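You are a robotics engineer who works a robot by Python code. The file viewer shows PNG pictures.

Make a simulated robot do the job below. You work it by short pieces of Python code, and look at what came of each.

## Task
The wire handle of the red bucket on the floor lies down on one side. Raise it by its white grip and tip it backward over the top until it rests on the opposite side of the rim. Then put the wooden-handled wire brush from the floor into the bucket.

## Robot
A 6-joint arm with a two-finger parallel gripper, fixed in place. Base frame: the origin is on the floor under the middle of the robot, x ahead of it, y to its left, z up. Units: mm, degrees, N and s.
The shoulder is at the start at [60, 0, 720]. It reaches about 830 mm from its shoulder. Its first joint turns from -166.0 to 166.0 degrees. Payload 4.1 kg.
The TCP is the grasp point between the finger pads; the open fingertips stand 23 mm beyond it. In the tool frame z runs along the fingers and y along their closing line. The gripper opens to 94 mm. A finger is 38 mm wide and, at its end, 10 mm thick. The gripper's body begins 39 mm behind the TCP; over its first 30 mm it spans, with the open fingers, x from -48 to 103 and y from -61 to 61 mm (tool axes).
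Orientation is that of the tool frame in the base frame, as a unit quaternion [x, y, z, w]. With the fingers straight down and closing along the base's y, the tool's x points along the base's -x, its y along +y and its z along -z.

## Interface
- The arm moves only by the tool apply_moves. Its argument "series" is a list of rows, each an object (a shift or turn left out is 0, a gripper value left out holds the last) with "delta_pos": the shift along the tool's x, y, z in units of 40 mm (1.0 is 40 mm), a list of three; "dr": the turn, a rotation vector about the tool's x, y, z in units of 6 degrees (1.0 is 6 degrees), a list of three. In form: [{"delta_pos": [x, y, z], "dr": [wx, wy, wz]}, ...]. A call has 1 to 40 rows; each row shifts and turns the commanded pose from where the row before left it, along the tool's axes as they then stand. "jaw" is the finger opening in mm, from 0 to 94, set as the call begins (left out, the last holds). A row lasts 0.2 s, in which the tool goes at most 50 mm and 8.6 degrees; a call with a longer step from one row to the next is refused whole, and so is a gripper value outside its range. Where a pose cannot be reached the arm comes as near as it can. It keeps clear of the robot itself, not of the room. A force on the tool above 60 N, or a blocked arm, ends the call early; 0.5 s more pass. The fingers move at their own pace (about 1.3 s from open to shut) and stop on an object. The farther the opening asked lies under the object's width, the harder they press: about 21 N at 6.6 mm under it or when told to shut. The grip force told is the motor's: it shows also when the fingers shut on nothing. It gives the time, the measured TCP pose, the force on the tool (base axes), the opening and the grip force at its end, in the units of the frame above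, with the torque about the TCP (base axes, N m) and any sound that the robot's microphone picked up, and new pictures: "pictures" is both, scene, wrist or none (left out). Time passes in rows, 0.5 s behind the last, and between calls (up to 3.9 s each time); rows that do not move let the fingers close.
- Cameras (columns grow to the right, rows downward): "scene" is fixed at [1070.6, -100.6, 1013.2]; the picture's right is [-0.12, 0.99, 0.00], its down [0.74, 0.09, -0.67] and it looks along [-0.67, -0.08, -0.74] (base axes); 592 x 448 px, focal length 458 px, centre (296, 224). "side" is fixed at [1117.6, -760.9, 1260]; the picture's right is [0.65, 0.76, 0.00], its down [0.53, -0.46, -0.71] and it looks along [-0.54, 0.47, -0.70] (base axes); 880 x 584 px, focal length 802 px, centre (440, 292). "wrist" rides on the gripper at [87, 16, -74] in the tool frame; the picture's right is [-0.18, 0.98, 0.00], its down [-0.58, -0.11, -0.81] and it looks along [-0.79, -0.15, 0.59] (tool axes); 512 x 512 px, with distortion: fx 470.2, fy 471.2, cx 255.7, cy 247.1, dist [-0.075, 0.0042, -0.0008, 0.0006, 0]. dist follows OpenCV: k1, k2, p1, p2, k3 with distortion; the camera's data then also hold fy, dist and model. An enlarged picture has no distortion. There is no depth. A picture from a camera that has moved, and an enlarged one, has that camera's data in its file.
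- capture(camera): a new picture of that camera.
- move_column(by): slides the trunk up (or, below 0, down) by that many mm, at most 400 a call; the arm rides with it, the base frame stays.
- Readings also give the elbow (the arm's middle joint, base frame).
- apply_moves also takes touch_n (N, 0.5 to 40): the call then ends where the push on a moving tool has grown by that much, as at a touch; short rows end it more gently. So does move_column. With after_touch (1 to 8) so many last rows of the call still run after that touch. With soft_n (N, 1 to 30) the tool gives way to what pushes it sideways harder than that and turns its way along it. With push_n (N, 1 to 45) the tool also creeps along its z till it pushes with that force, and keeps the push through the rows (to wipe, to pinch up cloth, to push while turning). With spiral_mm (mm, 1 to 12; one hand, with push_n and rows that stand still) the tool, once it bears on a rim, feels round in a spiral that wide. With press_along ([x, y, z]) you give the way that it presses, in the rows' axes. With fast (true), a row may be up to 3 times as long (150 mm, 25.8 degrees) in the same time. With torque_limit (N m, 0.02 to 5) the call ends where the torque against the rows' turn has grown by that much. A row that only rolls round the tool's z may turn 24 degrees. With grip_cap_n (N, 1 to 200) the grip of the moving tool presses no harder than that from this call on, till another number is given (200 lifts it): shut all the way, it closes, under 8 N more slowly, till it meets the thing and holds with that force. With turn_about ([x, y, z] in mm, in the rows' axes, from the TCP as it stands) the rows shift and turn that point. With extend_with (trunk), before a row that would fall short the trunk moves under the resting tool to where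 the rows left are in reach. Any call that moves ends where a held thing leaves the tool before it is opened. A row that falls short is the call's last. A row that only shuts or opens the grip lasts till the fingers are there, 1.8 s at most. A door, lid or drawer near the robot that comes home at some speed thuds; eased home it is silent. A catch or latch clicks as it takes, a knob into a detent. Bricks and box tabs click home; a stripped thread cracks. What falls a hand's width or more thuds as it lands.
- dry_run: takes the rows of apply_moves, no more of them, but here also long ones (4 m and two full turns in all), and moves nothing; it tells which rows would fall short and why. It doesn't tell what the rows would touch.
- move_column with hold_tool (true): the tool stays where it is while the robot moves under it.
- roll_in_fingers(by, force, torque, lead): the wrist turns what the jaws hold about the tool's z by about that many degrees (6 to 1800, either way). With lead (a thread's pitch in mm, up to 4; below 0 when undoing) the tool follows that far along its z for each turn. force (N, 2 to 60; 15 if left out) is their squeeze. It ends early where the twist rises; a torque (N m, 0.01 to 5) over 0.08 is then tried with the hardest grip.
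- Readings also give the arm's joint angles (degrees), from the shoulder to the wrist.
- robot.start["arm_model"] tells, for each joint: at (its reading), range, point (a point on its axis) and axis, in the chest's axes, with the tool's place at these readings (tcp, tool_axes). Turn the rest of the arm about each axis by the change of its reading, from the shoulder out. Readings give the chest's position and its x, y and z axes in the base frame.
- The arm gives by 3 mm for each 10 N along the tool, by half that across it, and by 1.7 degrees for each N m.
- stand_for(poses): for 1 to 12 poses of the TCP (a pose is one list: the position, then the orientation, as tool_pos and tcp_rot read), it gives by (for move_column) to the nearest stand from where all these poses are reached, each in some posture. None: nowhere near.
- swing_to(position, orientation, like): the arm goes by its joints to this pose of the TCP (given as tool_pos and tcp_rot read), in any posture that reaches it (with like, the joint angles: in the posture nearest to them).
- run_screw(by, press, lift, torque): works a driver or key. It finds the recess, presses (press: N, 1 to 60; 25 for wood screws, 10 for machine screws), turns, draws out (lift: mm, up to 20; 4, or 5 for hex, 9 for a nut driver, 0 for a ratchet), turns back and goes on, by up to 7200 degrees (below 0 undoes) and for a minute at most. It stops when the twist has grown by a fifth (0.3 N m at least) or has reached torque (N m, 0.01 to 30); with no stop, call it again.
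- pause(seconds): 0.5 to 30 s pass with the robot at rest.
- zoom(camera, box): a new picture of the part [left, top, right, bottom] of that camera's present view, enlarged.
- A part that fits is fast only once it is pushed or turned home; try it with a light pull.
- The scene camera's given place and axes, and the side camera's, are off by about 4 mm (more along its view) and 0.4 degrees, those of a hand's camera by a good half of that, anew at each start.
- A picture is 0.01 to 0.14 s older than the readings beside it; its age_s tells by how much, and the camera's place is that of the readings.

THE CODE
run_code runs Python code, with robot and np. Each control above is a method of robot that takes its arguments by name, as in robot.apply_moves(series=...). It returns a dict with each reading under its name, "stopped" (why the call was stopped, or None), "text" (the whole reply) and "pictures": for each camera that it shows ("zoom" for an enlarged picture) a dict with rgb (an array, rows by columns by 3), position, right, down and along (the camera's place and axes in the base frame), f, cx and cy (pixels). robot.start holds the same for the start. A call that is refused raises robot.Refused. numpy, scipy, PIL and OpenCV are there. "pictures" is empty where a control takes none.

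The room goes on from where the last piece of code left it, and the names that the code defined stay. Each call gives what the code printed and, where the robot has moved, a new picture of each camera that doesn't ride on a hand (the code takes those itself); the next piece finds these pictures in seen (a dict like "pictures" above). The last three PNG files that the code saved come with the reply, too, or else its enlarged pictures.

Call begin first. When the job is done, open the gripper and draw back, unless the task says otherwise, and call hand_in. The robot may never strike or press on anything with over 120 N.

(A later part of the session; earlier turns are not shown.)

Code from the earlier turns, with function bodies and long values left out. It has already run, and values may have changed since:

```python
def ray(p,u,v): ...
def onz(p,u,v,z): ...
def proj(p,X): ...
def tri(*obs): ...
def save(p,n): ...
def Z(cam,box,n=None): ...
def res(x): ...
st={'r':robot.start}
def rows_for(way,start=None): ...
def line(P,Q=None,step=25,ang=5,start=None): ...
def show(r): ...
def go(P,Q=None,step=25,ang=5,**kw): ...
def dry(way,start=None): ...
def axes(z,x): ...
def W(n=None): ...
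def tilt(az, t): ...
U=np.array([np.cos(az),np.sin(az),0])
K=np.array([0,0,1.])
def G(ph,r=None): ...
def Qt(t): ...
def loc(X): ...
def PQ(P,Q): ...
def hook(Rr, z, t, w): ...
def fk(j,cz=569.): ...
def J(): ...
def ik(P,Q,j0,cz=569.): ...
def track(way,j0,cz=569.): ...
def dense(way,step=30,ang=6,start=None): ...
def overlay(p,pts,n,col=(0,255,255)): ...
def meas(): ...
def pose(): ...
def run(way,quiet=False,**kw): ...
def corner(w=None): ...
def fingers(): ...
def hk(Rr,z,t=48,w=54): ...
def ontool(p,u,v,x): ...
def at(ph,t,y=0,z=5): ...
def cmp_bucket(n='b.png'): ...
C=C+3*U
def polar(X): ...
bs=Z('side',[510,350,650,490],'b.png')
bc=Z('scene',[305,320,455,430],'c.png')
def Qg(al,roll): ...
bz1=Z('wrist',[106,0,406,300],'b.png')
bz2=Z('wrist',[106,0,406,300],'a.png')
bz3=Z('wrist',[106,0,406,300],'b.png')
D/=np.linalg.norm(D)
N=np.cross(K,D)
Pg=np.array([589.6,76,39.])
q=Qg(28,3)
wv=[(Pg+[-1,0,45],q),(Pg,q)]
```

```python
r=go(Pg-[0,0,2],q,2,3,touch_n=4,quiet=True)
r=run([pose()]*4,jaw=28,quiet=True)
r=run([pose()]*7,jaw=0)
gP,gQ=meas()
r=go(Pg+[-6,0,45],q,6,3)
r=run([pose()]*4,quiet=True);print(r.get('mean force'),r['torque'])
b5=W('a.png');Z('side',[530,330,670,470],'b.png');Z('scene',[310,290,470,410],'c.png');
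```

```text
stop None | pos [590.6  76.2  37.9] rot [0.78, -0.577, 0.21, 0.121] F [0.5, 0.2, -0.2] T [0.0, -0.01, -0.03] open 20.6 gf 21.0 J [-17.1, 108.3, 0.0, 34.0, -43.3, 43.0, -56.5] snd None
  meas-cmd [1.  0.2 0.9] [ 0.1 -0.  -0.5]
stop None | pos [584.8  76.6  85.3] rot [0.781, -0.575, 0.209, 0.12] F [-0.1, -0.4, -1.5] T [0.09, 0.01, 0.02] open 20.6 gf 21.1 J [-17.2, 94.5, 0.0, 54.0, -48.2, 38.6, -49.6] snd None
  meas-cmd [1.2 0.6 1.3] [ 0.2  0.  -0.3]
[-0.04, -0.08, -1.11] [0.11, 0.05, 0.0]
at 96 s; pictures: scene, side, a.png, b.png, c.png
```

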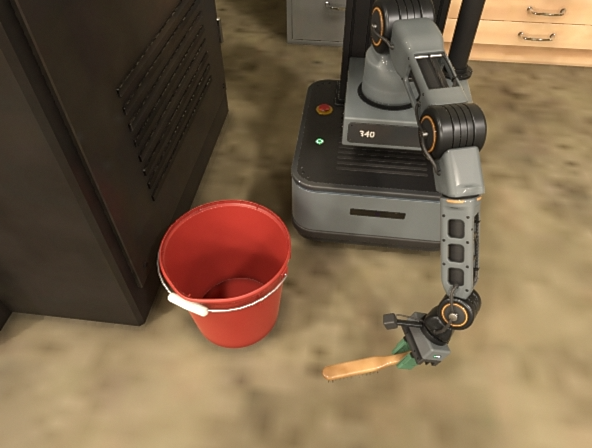

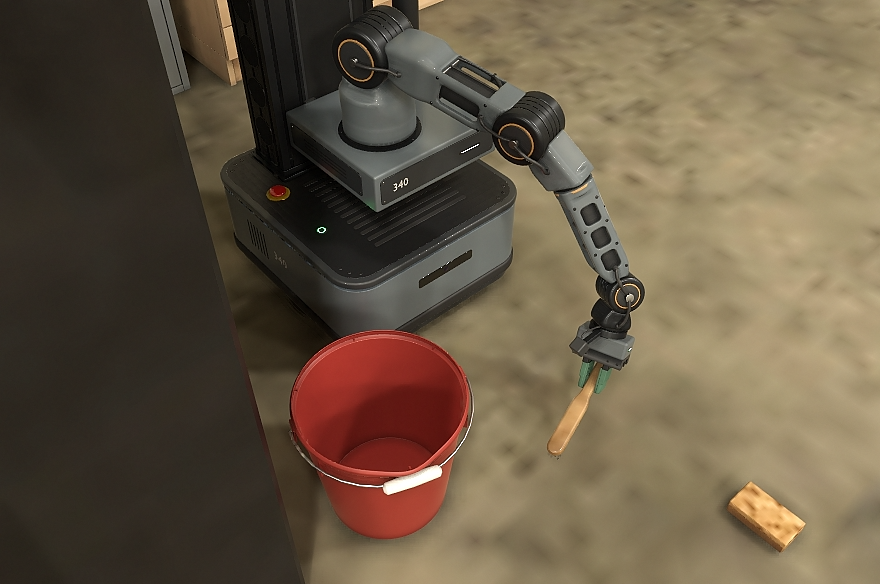

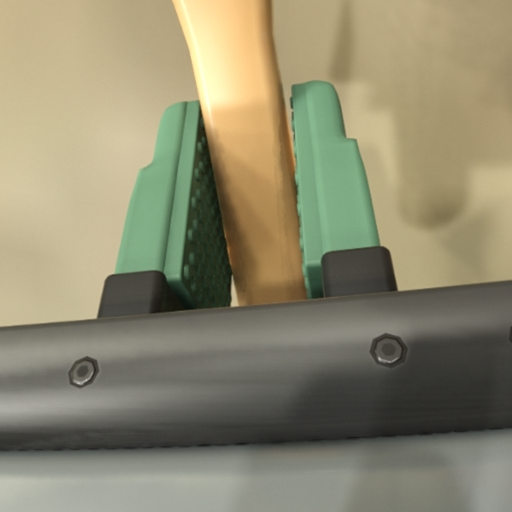

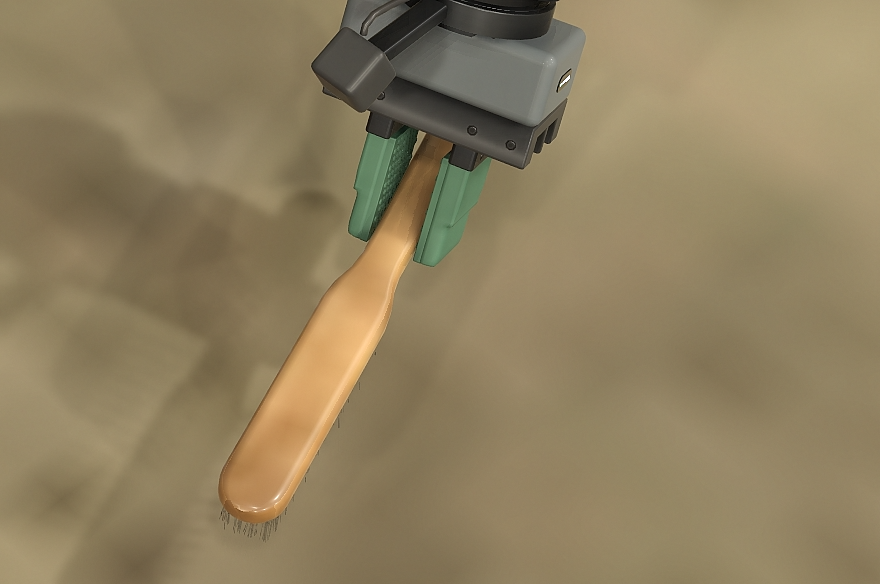

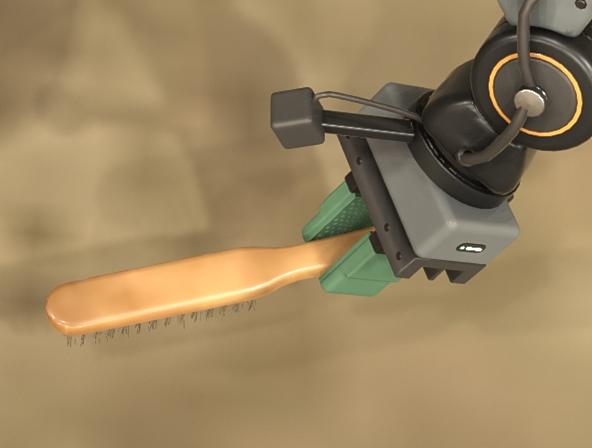

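```python
base=np.array([589.6,76,0.])
bp=[]
for s,zs,w in ((188,(26,40),10),(178,(0,40),15),(120,(0,40),15),(60,(0,40),15),(-76,(29,44),6),(-64,(29,44),12)):
    for z in zs:
        for sg in (-1,1): bp.append(gQ.inv().apply(base+s*D+sg*w*N+z*K-gP))
bp=np.array(bp)
def handpts(w):
    L=[(x,sg*(w/2+t),z) for x in (-19,19) for sg in (-1,1) for t,z in ((0,23),(10,23),(15,0),(15,-39))]
    L+=[(x,y,z) for x in (-48,30) for y in (-61,61) for z in (-39,-69)]
    L+=[(87+dx,16+dy,-74+dz) for dx in (-20,20) for dy in (-20,20) for dz in (-25,25)]
    return np.array(L,float)
Cb=C-1.0*U
def clear(P,Q,pts):
    X=P+Q.apply(pts);r=np.hypot(X[:,0]-Cb[0],X[:,1]-Cb[1]);m=X[:,2]<270
    return (round(float(np.min((99+32*X[m,2]/250)-r[m])),1) if m.any() else None), round(float(X[:,2].min()),1)
def Qp(beta): return Qg(28-beta,0)
for beta in (45,50,55,60):
    Q=Qp(beta);z=6-Q.apply(bp)[:,2].min()
    for rr in (50,60,70,80):
        P=np.array([Cb[0],Cb[1],z])-rr*D
        print(beta,rr,P,'head',clear(P,Q,bp[:16]),'end',clear(P,Q,bp[16:]),'top',(P+Q.apply(bp))[:,2].max().round(),'fing',clear(P,Q,handpts(36)[:16]),'body',clear(P,Q,handpts(36)[16:24]),'cam',clear(P,Q,handpts(36)[24:]))
```

```text
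45 50 [ 456.5 -280.7  158.9] head (17.1, 6.0) end (14.9, 197.5) top 217.0 fing (37.3, 131.3) body (21.7, 187.4) cam (38.6, 174.4)
45 60 [ 453.3 -271.2  158.9] head (27.0, 6.0) end (4.9, 197.5) top 217.0 fing (27.8, 131.3) body (13.4, 187.4) cam (47.6, 174.4)
45 70 [ 450.2 -261.7  158.9] head (37.0, 6.0) end (-5.1, 197.5) top 217.0 fing (18.3, 131.3) body (4.9, 187.4) cam (56.4, 174.4)
45 80 [ 447.1 -252.2  158.9] head (44.3, 6.0) end (-15.1, 197.5) top 217.0 fing (8.7, 131.3) body (-3.8, 187.4) cam (64.8, 174.4)
50 50 [ 456.5 -280.7  166.9] head (28.5, 6.0) end (21.0, 209.9) top 229.0 fing (37.3, 138.4) body (26.8, 191.8) cam (33.5, 172.2)
50 60 [ 453.3 -271.2  166.9] head (38.4, 6.0) end (11.0, 209.9) top 229.0 fing (27.9, 138.4) body (18.7, 191.8) cam (42.6, 172.2)
50 70 [ 450.2 -261.7  166.9] head (48.3, 6.0) end (1.0, 209.9) top 229.0 fing (18.3, 138.4) body (10.2, 191.8) cam (51.5, 172.2)
50 80 [ 447.1 -252.2  166.9] head (39.2, 6.0) end (-9.0, 209.9) top 229.0 fing (8.7, 138.4) body (1.6, 191.8) cam (60.2, 172.2)
55 50 [ 456.5 -280.7  173.7] head (40.8, 6.0) end (27.2, 220.8) top 240.0 fing (37.4, 144.5) body (31.7, 194.8) cam (29.1, 168.7)
55 60 [ 453.3 -271.2  173.7] head (50.7, 6.0) end (17.2, 220.8) top 240.0 fing (28.0, 144.5) body (23.8, 194.8) cam (38.3, 168.7)
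55 70 [ 450.2 -261.7  173.7] head (43.7, 6.0) end (7.2, 220.8) top 240.0 fing (18.4, 144.5) body (15.5, 194.8) cam (47.3, 168.7)
55 80 [ 447.1 -252.2  173.7] head (33.9, 6.0) end (-2.8, 220.8) top 240.0 fing (8.7, 144.5) body (7.0, 194.8) cam (56.1, 168.7)
60 50 [ 456.5 -280.7  179.2] head (53.9, 6.0) end (33.6, 230.0) top 248.0 fing (37.6, 149.6) body (36.5, 196.3) cam (25.5, 164.0)
60 60 [ 453.3 -271.2  179.2] head (48.2, 6.0) end (23.6, 230.0) top 248.0 fing (28.1, 149.6) body (28.8, 196.3) cam (34.8, 164.0)
60 70 [ 450.2 -261.7  179.2] head (38.3, 6.0) end (13.6, 230.0) top 248.0 fing (18.5, 149.6) body (20.7, 196.3) cam (43.8, 164.0)
60 80 [ 447.1 -252.2  179.2] head (28.5, 6.0) end (3.6, 230.0) top 248.0 fing (8.9, 149.6) body (12.3, 196.3) cam (52.7, 164.0)
at 96 s; pictures: none, as the robot has not moved
```

```python
Qb=Qp(47);Pb=np.array([Cb[0],Cb[1],0])-57*D
wv=[(np.array([560,80,300.]),q),(np.array([520,-20,470.]),Qb),(Pb+[0,0,475],Qb)]
_=track(wv+[(Pb+[0,0,160],Qb)],J());print(dry(wv+[(Pb+[0,0,160],Qb)]))
d=dense(wv,16,4)
print(min((p+Q.apply(bp))[:,2].min() for p,Q in d if np.min(np.hypot(*((p+Q.apply(bp))[:,:2]-Cb[:2]).T))<190))
r=run(d)
b6=W('a.png')
```

```text
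[560.  80. 300.] [-18.5  55.2  91.5 -46.4  40.4 -51.1] 0.0
[520. -20. 470.] [   8.9   31.9   95.8   19.    62.6 -127.5] 0.0
[ 454.3 -274.   475. ] [  38.5   38.6   83.5   10.7   74.3 -151.2] 0.0
[ 454.3 -274.   160. ] [  38.5   79.6   67.3   13.5   49.9 -157. ] 0.0
every row is in reach
314.0907164867299
stop None | pos [ 454.5 -276.   474.1] rot [0.798, -0.579, -0.136, -0.099] F [0.6, -0.4, -1.9] T [0.06, 0.03, 0.01] open 20.6 gf 20.5 J [38.9, 39.1, 0.0, 83.0, 10.8, 74.6, -151.4] snd None
  meas-cmd [ 0.2 -2.  -0.9] [ 0.4  0.1 -0.2]
at 106 s; pictures: scene, side, a.png
```

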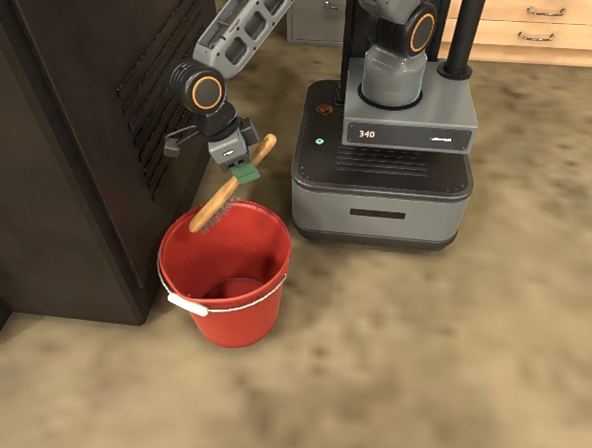

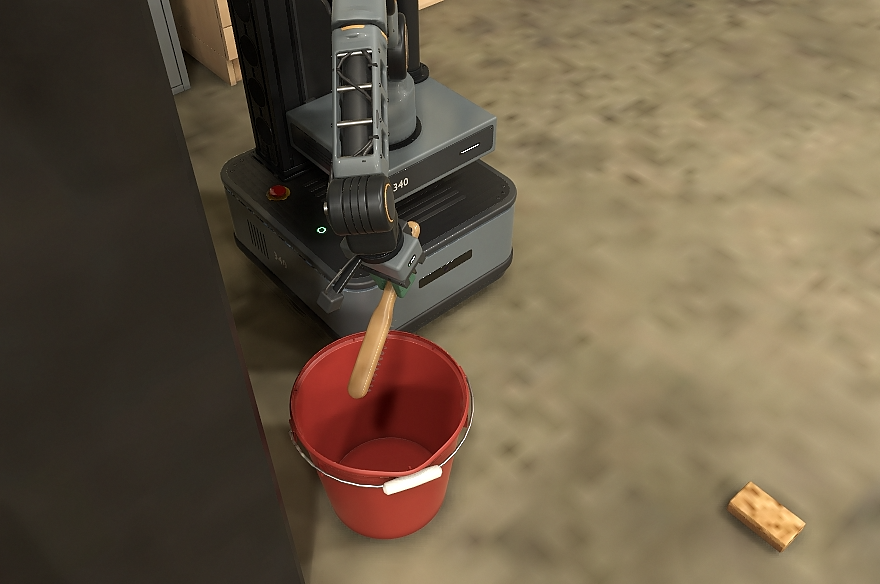

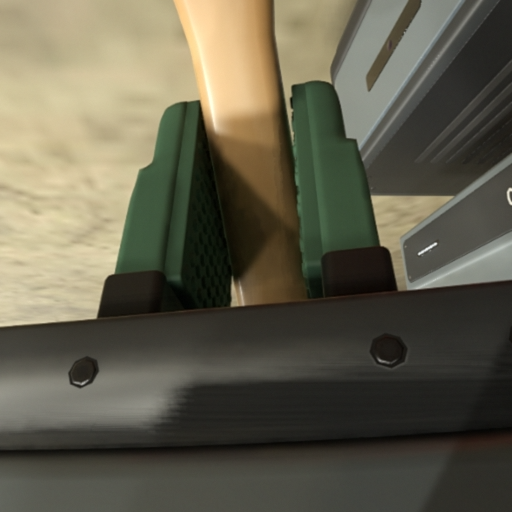

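```python
P,Q=meas()
zs=Z('side',[280,200,480,420]);zc=Z('scene',[150,110,310,250])
overlay(zs,P+Q.apply(bp),'a.png');overlay(zc,P+Q.apply(bp),'b.png')
r=go(Pb+[0,0,300],Qb,12,3)
r=go(Pb+[0,0,225],Qb,5,3,touch_n=3)
b7=W('c.png')
```

```text
stop None | pos [ 455.9 -275.5  299.3] rot [0.798, -0.579, -0.135, -0.098] F [-0.1, 0.0, -1.2] T [0.06, 0.02, 0.0] open 20.6 gf 20.8 J [38.7, 58.8, 0.0, 81.0, 12.4, 57.1, -155.2] snd None
  meas-cmd [ 1.6 -1.5 -0.7] [ 0.2  0.1 -0.2]
stop None | pos [ 454.6 -275.7  227.2] rot [0.798, -0.579, -0.135, -0.098] F [0.0, 0.2, -1.5] T [0.04, 0.04, 0.0] open 20.5 gf 20.8 J [38.7, 69.3, 0.0, 75.4, 13.2, 52.4, -156.5] snd None
  meas-cmd [ 0.3 -1.7  2.2] [ 0.2  0.1 -0.2]
at 112 s; pictures: scene, side, a.png, b.png, c.png
```

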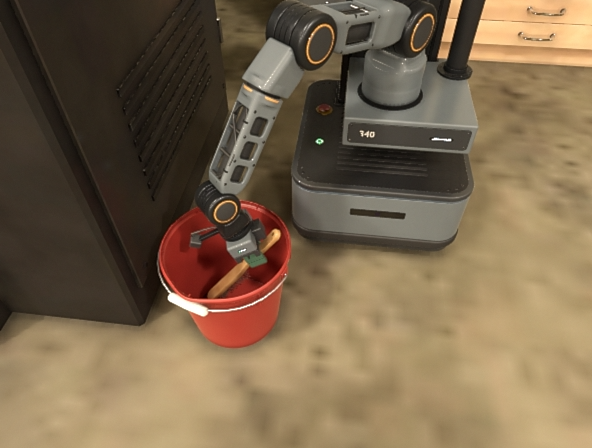

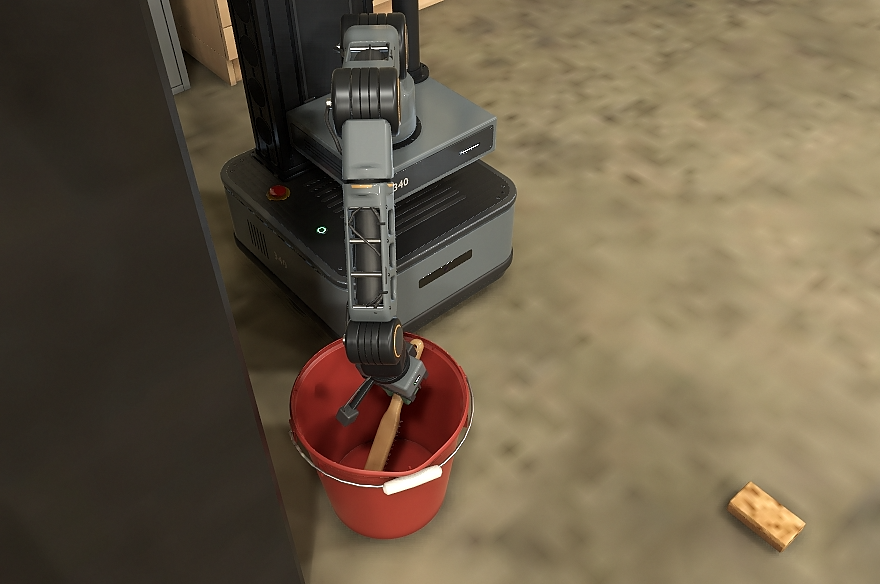

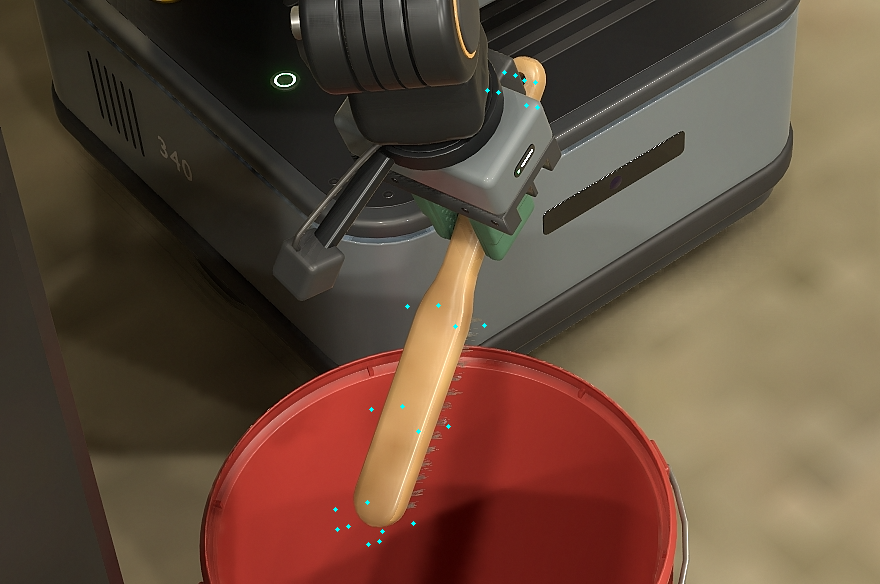

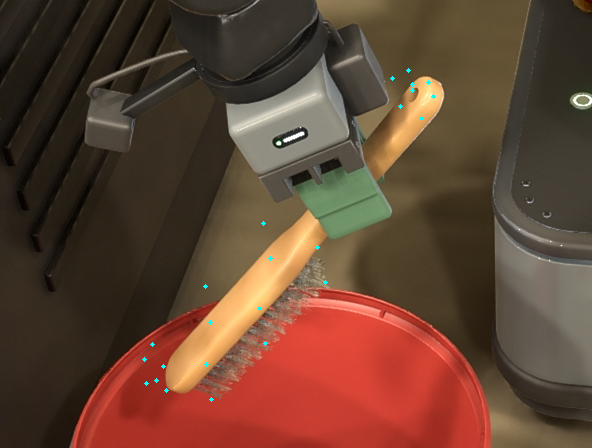

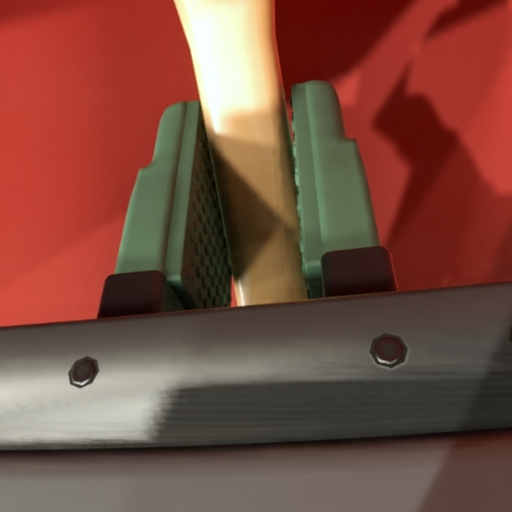

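```python
Pb2=Pb+3*D
r=go(Pb2+[0,0,180],Qb,5,3,touch_n=2.5)
if not r['stopped']: r=go(Pb2+[0,0,152],Qb,1.5,3,touch_n=2.0)
r=run([pose()]*5,quiet=True);print(r.get('mean force'),r['torque'],r['tool_pos'])
P,Q=meas();print(clear(P,Q,bp[:16]),clear(P,Q,bp[16:]))
b8=W('c.png');zs=Z('side',[280,310,480,510],'a.png');zc=Z('scene',[150,180,310,320],'b.png')
```

```text
stop None | pos [ 454.9 -278.5  180.8] rot [0.798, -0.579, -0.135, -0.098] F [0.4, -0.2, -1.4] T [0.07, -0.01, -0.03] open 20.5 gf 21.5 J [38.9, 76.9, 0.0, 68.9, 13.3, 51.4, -156.9] snd None
  meas-cmd [-0.3 -1.6  0.8] [ 0.2  0.1 -0.2]
stop stopped in row 10: the force on the tool changed by as much as was asked; the commanded pose now lies on the row's line, as far along as the tool got | pos [ 454.5 -279.2  167.7] rot [0.798, -0.579, -0.135, -0.098] F [0.3, -0.2, -0.8] T [0.08, 0.04, 0.0] open 20.5 gf 21.3 J [38.9, 79.0, 0.0, 67.1, 13.4, 51.1, -157.0] snd None
  meas-cmd [0. 0. 0.] [0. 0. 0.]
[-0.11, -0.05, -1.33] [0.06, 0.01, -0.02] [454.6, -279.3, 167.9]
(24.4, 11.4) (16.4, 208.5)
at 119 s; pictures: scene, side, c.png, a.png, b.png
```

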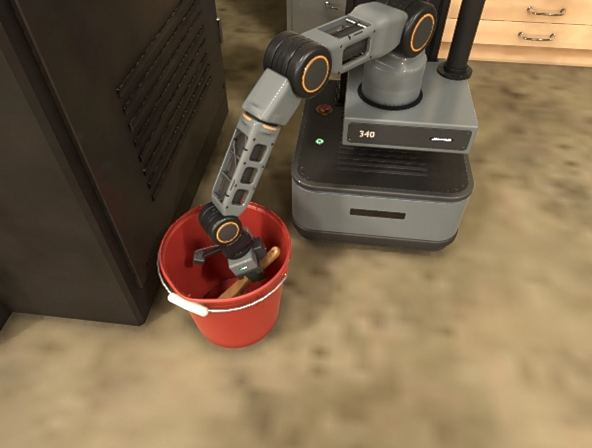

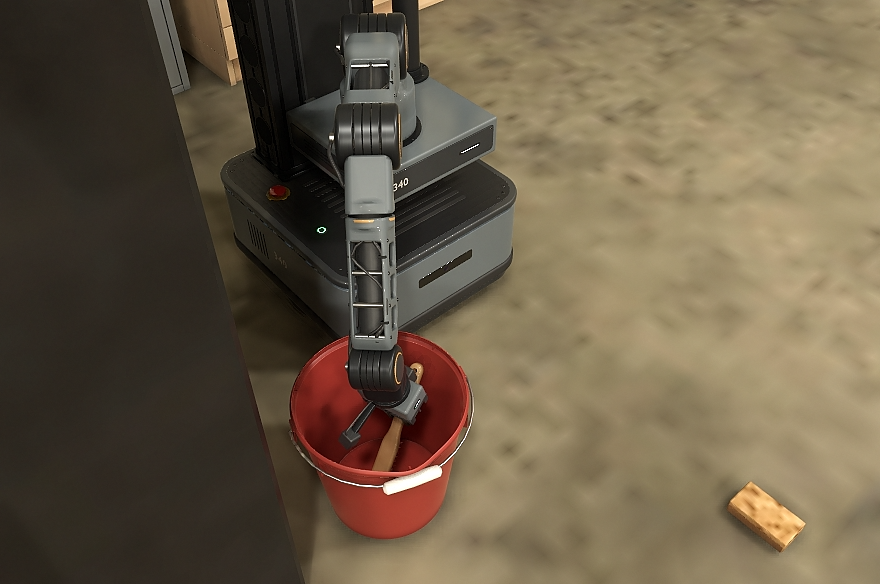

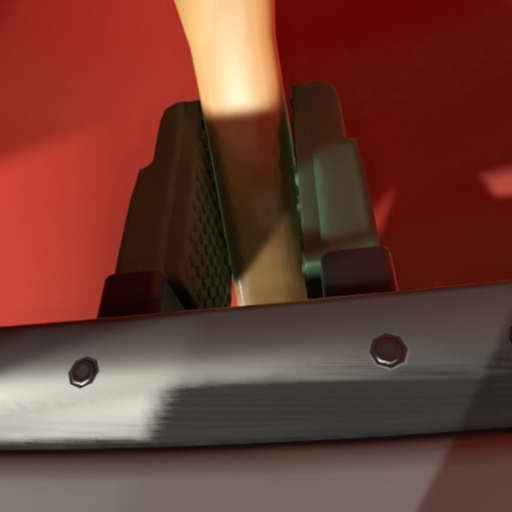

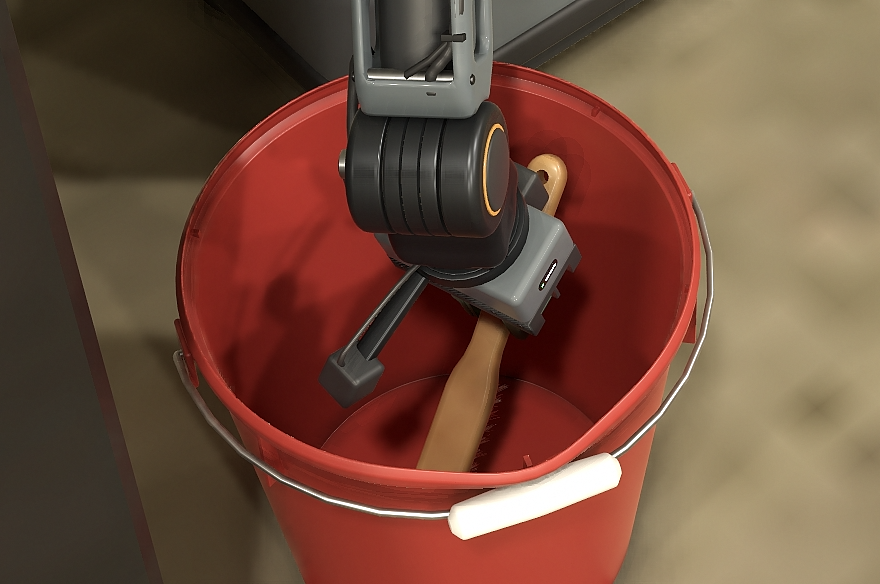

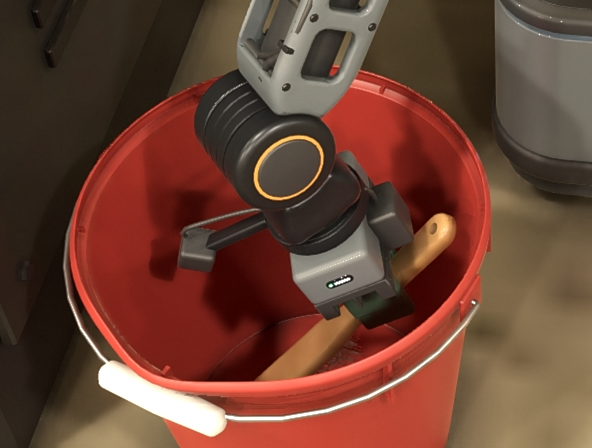

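```python
P,Q=pose()
r=go(P-6*D,Qb,2,3,touch_n=3)
P,Q=pose()
r=go(np.r_[P[:2],154],Qb,1.2,3,touch_n=3)
r=run([pose()]*6,quiet=True);print(r.get('mean force'),r['torque'],r['tool_pos'])
P,Q=meas();print(clear(P,Q,bp[:16]),clear(P,Q,bp[16:]))
b9=W('c.png');zs=Z('side',[280,310,480,510],'a.png');zc=Z('scene',[150,180,310,320],'b.png')
```

```text
stop None | pos [ 454.2 -272.6  167.9] rot [0.798, -0.579, -0.135, -0.098] F [0.8, 0.6, -0.3] T [-0.01, 0.04, 0.0] open 20.5 gf 20.9 J [38.4, 78.4, 0.0, 68.7, 13.7, 50.0, -156.9] snd None
  meas-cmd [1.6 0.9 0.2] [ 0.2  0.1 -0.2]
stop stopped in row 11: the force on the tool changed by as much as was asked; the commanded pose now lies on the row's line, as far along as the tool got | pos [ 454.4 -272.   159.2] rot [0.799, -0.579, -0.133, -0.097] F [-1.0, -0.6, 0.2] T [-0.01, -0.01, 0.02] open 20.3 gf 20.9 J [38.5, 79.8, 0.0, 67.5, 13.7, 49.5, -157.1] snd None
  meas-cmd [0. 0. 0.] [0. 0. 0.]
[0.22, -1.12, -1.02] [0.09, 0.02, 0.03] [453.3, -272.1, 159.1]
(30.4, 2.7) (7.9, 199.6)
at 124 s; pictures: scene, side, c.png, a.png, b.png
```

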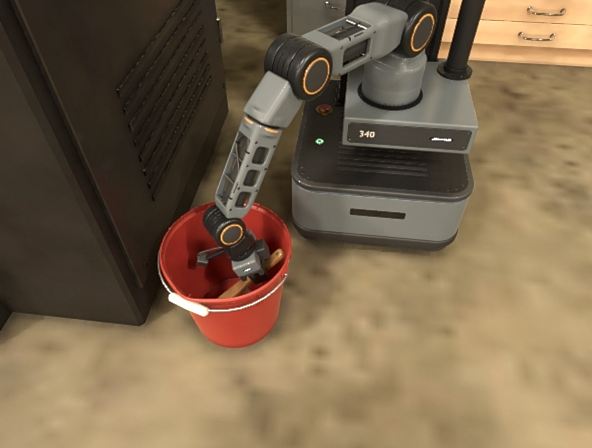

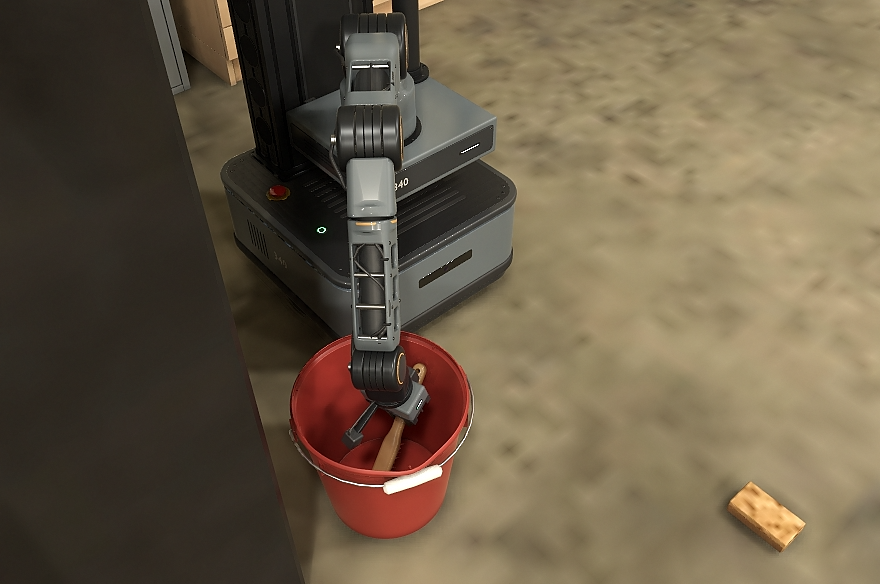

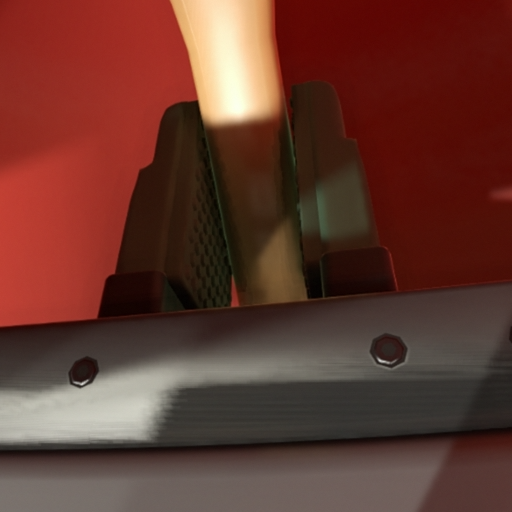

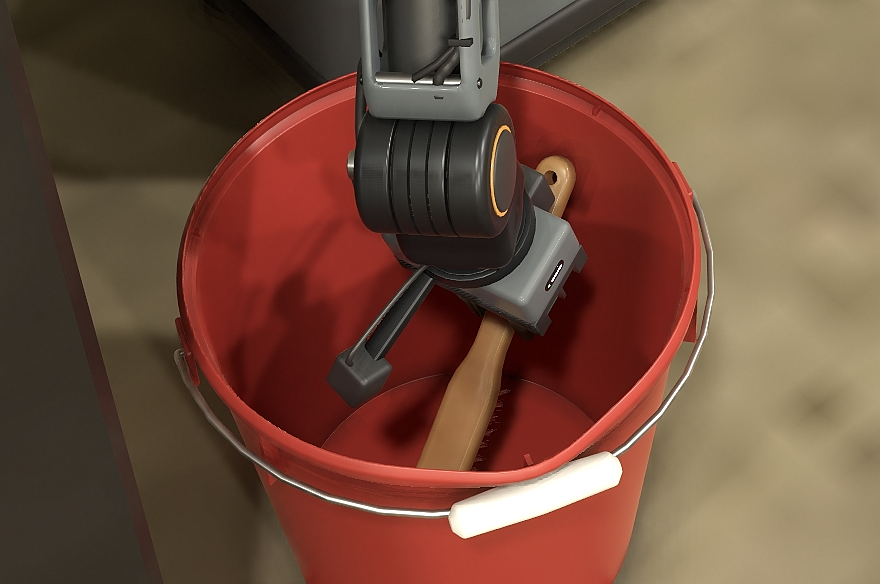

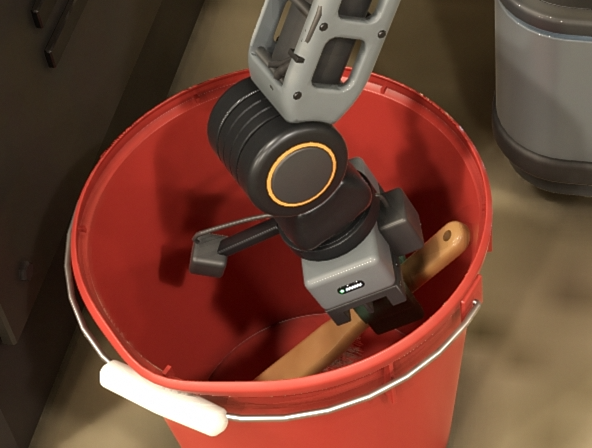

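```python
r=run([pose()]*4,jaw=25)
r=run([pose()]*5,jaw=38);print(r.get('mean force'))
b10=W('c.png');zs=Z('side',[280,310,480,510],'a.png');zc=Z('scene',[150,180,310,320],'b.png')
```

```text
stop None | pos [ 453.3 -272.1  159. ] rot [0.798, -0.58, -0.134, -0.098] F [-0.1, -0.2, -0.4] T [-0.03, -0.01, -0.03] open 25.6 gf 0.0 J [38.5, 79.6, 0.0, 67.9, 13.8, 49.5, -157.2] snd None
  meas-cmd [-1.1 -0.1 -0.2] [ 0.2  0.1 -0.2]
stop None | pos [ 453.3 -272.1  158.9] rot [0.798, -0.58, -0.134, -0.098] F [-0.3, -0.7, -0.6] T [0.01, -0.02, -0.01] open 38.4 gf 0.0 J [38.5, 79.6, 0.0, 67.9, 13.8, 49.5, -157.2] snd None
  meas-cmd [-1.1 -0.1 -0.3] [ 0.2  0.1 -0.2]
[0.09, 0.17, -0.04]
at 127 s; pictures: scene, side, c.png, a.png, b.png
```

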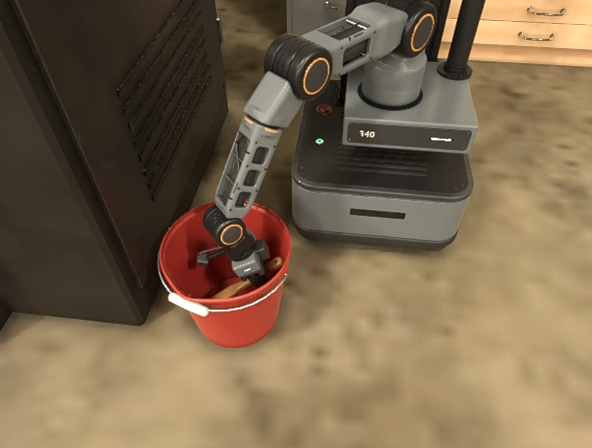

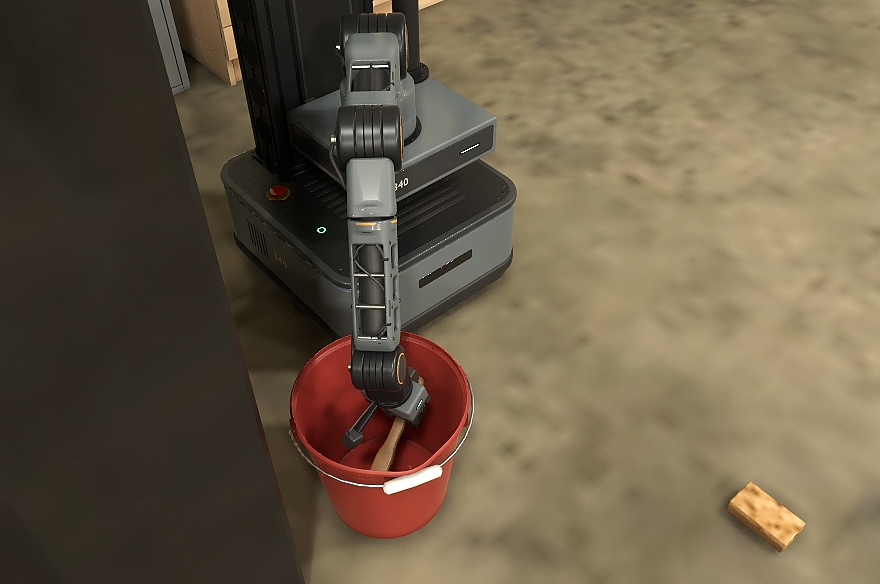

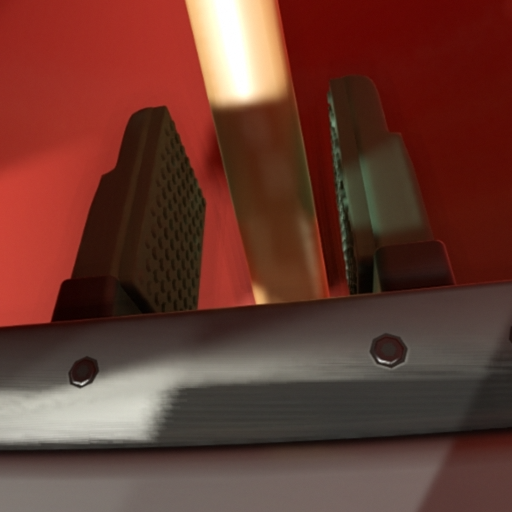

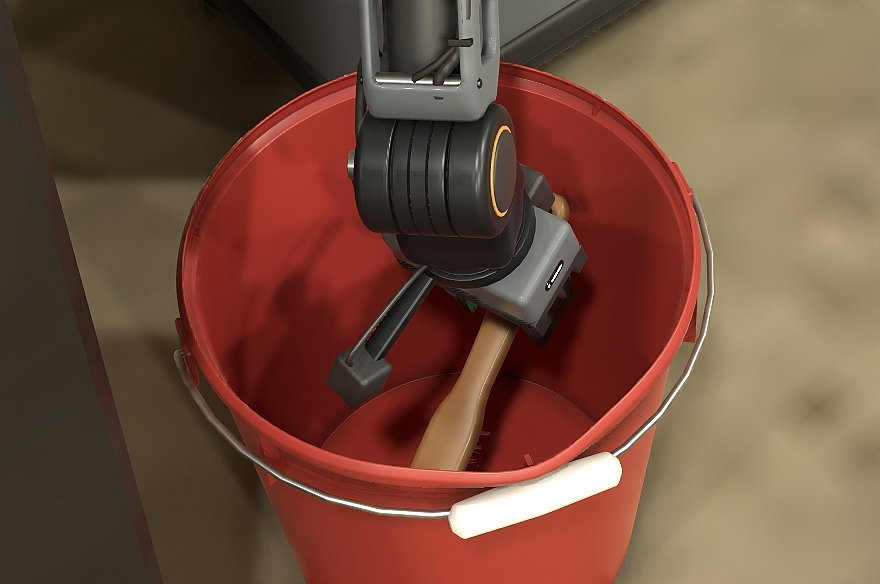

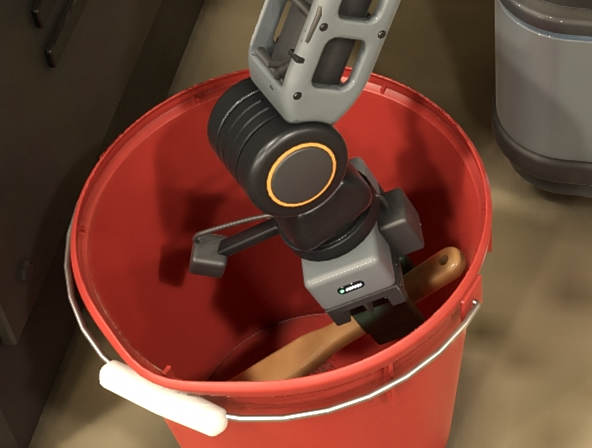

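```python
P,Q=pose()
r=run(dense([(P-Q.apply([0,0,45]),Q)],5,3),touch_n=5)
if not r['stopped']:
    P,Q=pose()
    r=run(dense([(P+[0,0,180],Q)],14,3))
    r=run(dense([(np.array([400,-240,470.]),tilt(70,-10)),(np.array([340,-270,470.]),tilt(-10,-25))],20,6),jaw=94)
    r=robot.pause(seconds=3);st['r']=r;print(r['text'])
f1=W('c.png');s3,c3=cmp_bucket('b.png');save(s3,'a.png')
```

```text
stop None | pos [ 457.9 -286.8  201.4] rot [0.798, -0.58, -0.134, -0.098] F [0.1, 0.4, -0.3] T [0.03, 0.02, 0.02] open 38.4 gf 0.0 J [39.5, 74.4, 0.0, 69.5, 12.7, 53.1, -156.8] snd None
  meas-cmd [-1.  -0.9 -0.4] [ 0.2  0.1 -0.2]
stop None | pos [ 459.2 -288.2  381. ] rot [0.799, -0.578, -0.134, -0.098] F [1.2, -0.2, 0.2] T [-0.03, -0.02, 0.02] open 38.4 gf 0.0 J [39.4, 49.8, 0.0, 81.5, 11.2, 65.4, -153.7] snd None
  meas-cmd [ 0.3 -2.3 -0.8] [0.2 0.  0.1]
stop None | pos [ 340.4 -270.4  471.4] rot [0.081, 0.973, 0.019, -0.217] F [-0.1, 0.7, -0.2] T [0.04, -0.01, 0.03] open 93.9 gf 0.1 J [38.7, 28.1, 0.0, 103.8, -12.5, 70.8, -22.6] snd None
  meas-cmd [ 0.4 -0.4  1.4] [0.1 0.1 0.5]
clock: 139.9
tool_pos: [340.4, -270.4, 471.4]
tcp_rot: [0.081, 0.973, 0.019, -0.217]
wrist_force: [0.6, 0.6, -0.5]
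mean force: [0.11, 0.1, -0.02]
torque: [-0.01, -0.01, 0.0]
opening: 93.9
finger_force: 0.1
joint angles: [38.7, 28.1, 0.0, 103.8, -12.5, 70.8, -22.6]
elbow: [201.6, -112.8, 829.0]
trunk travel left (down, up): [-1.0, 589.0]
chest position: [-0.6, -0.5, 569.0]
chest axes: [[1.0, 0.0, 0.0], [0.0, 1.0, 0.0], [0.0, 0.0, 1.0]]
at 140 s; pictures: scene, side, c.png, b.png, a.png
```

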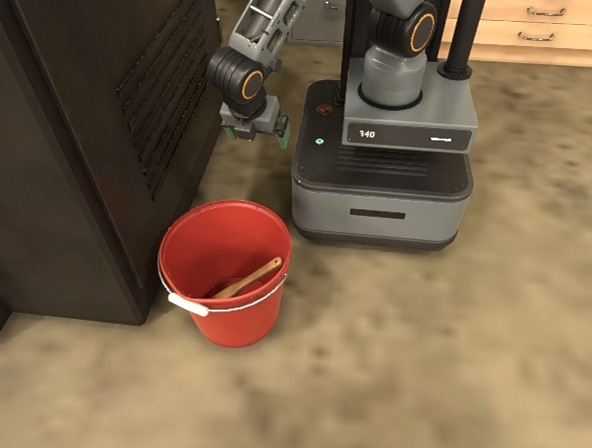

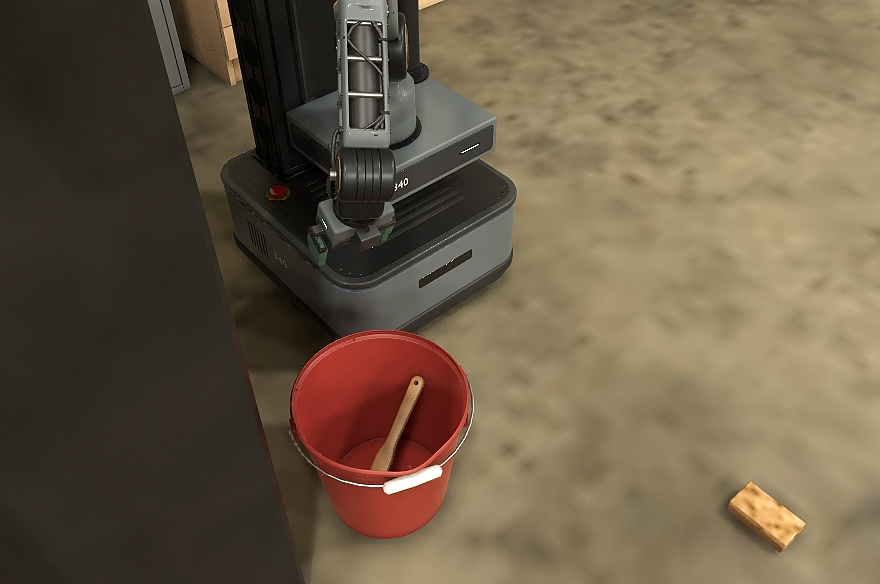

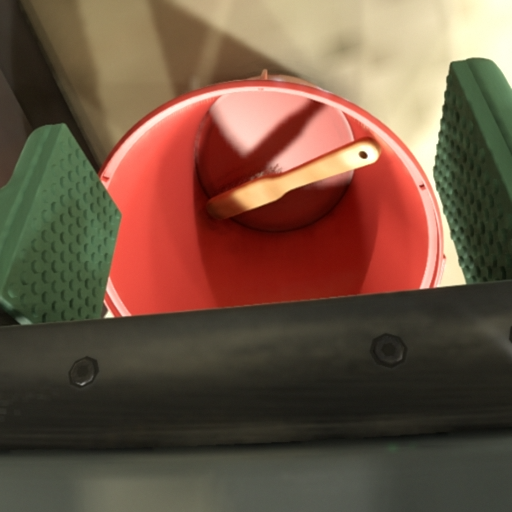

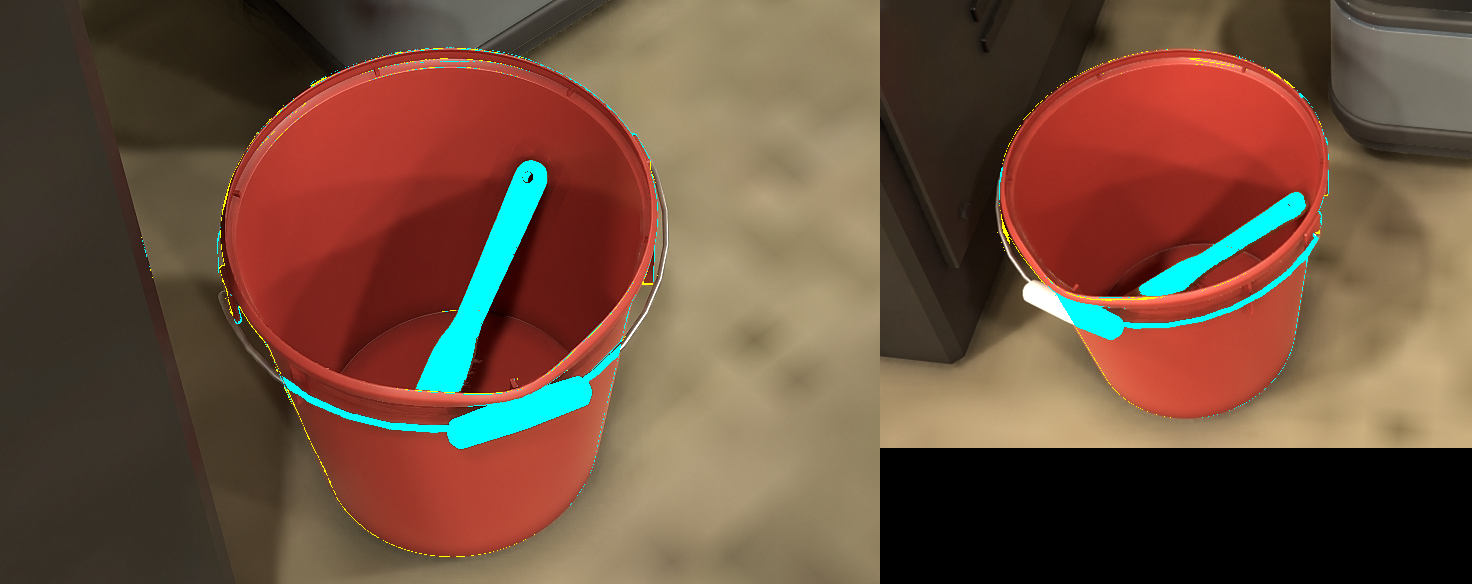

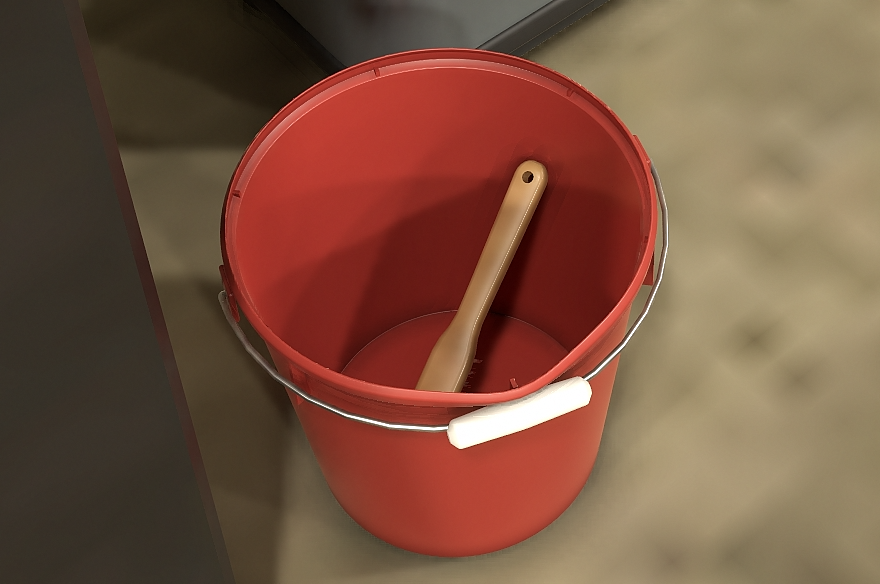

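Request:
hand_in()

```text
Handed in.
```

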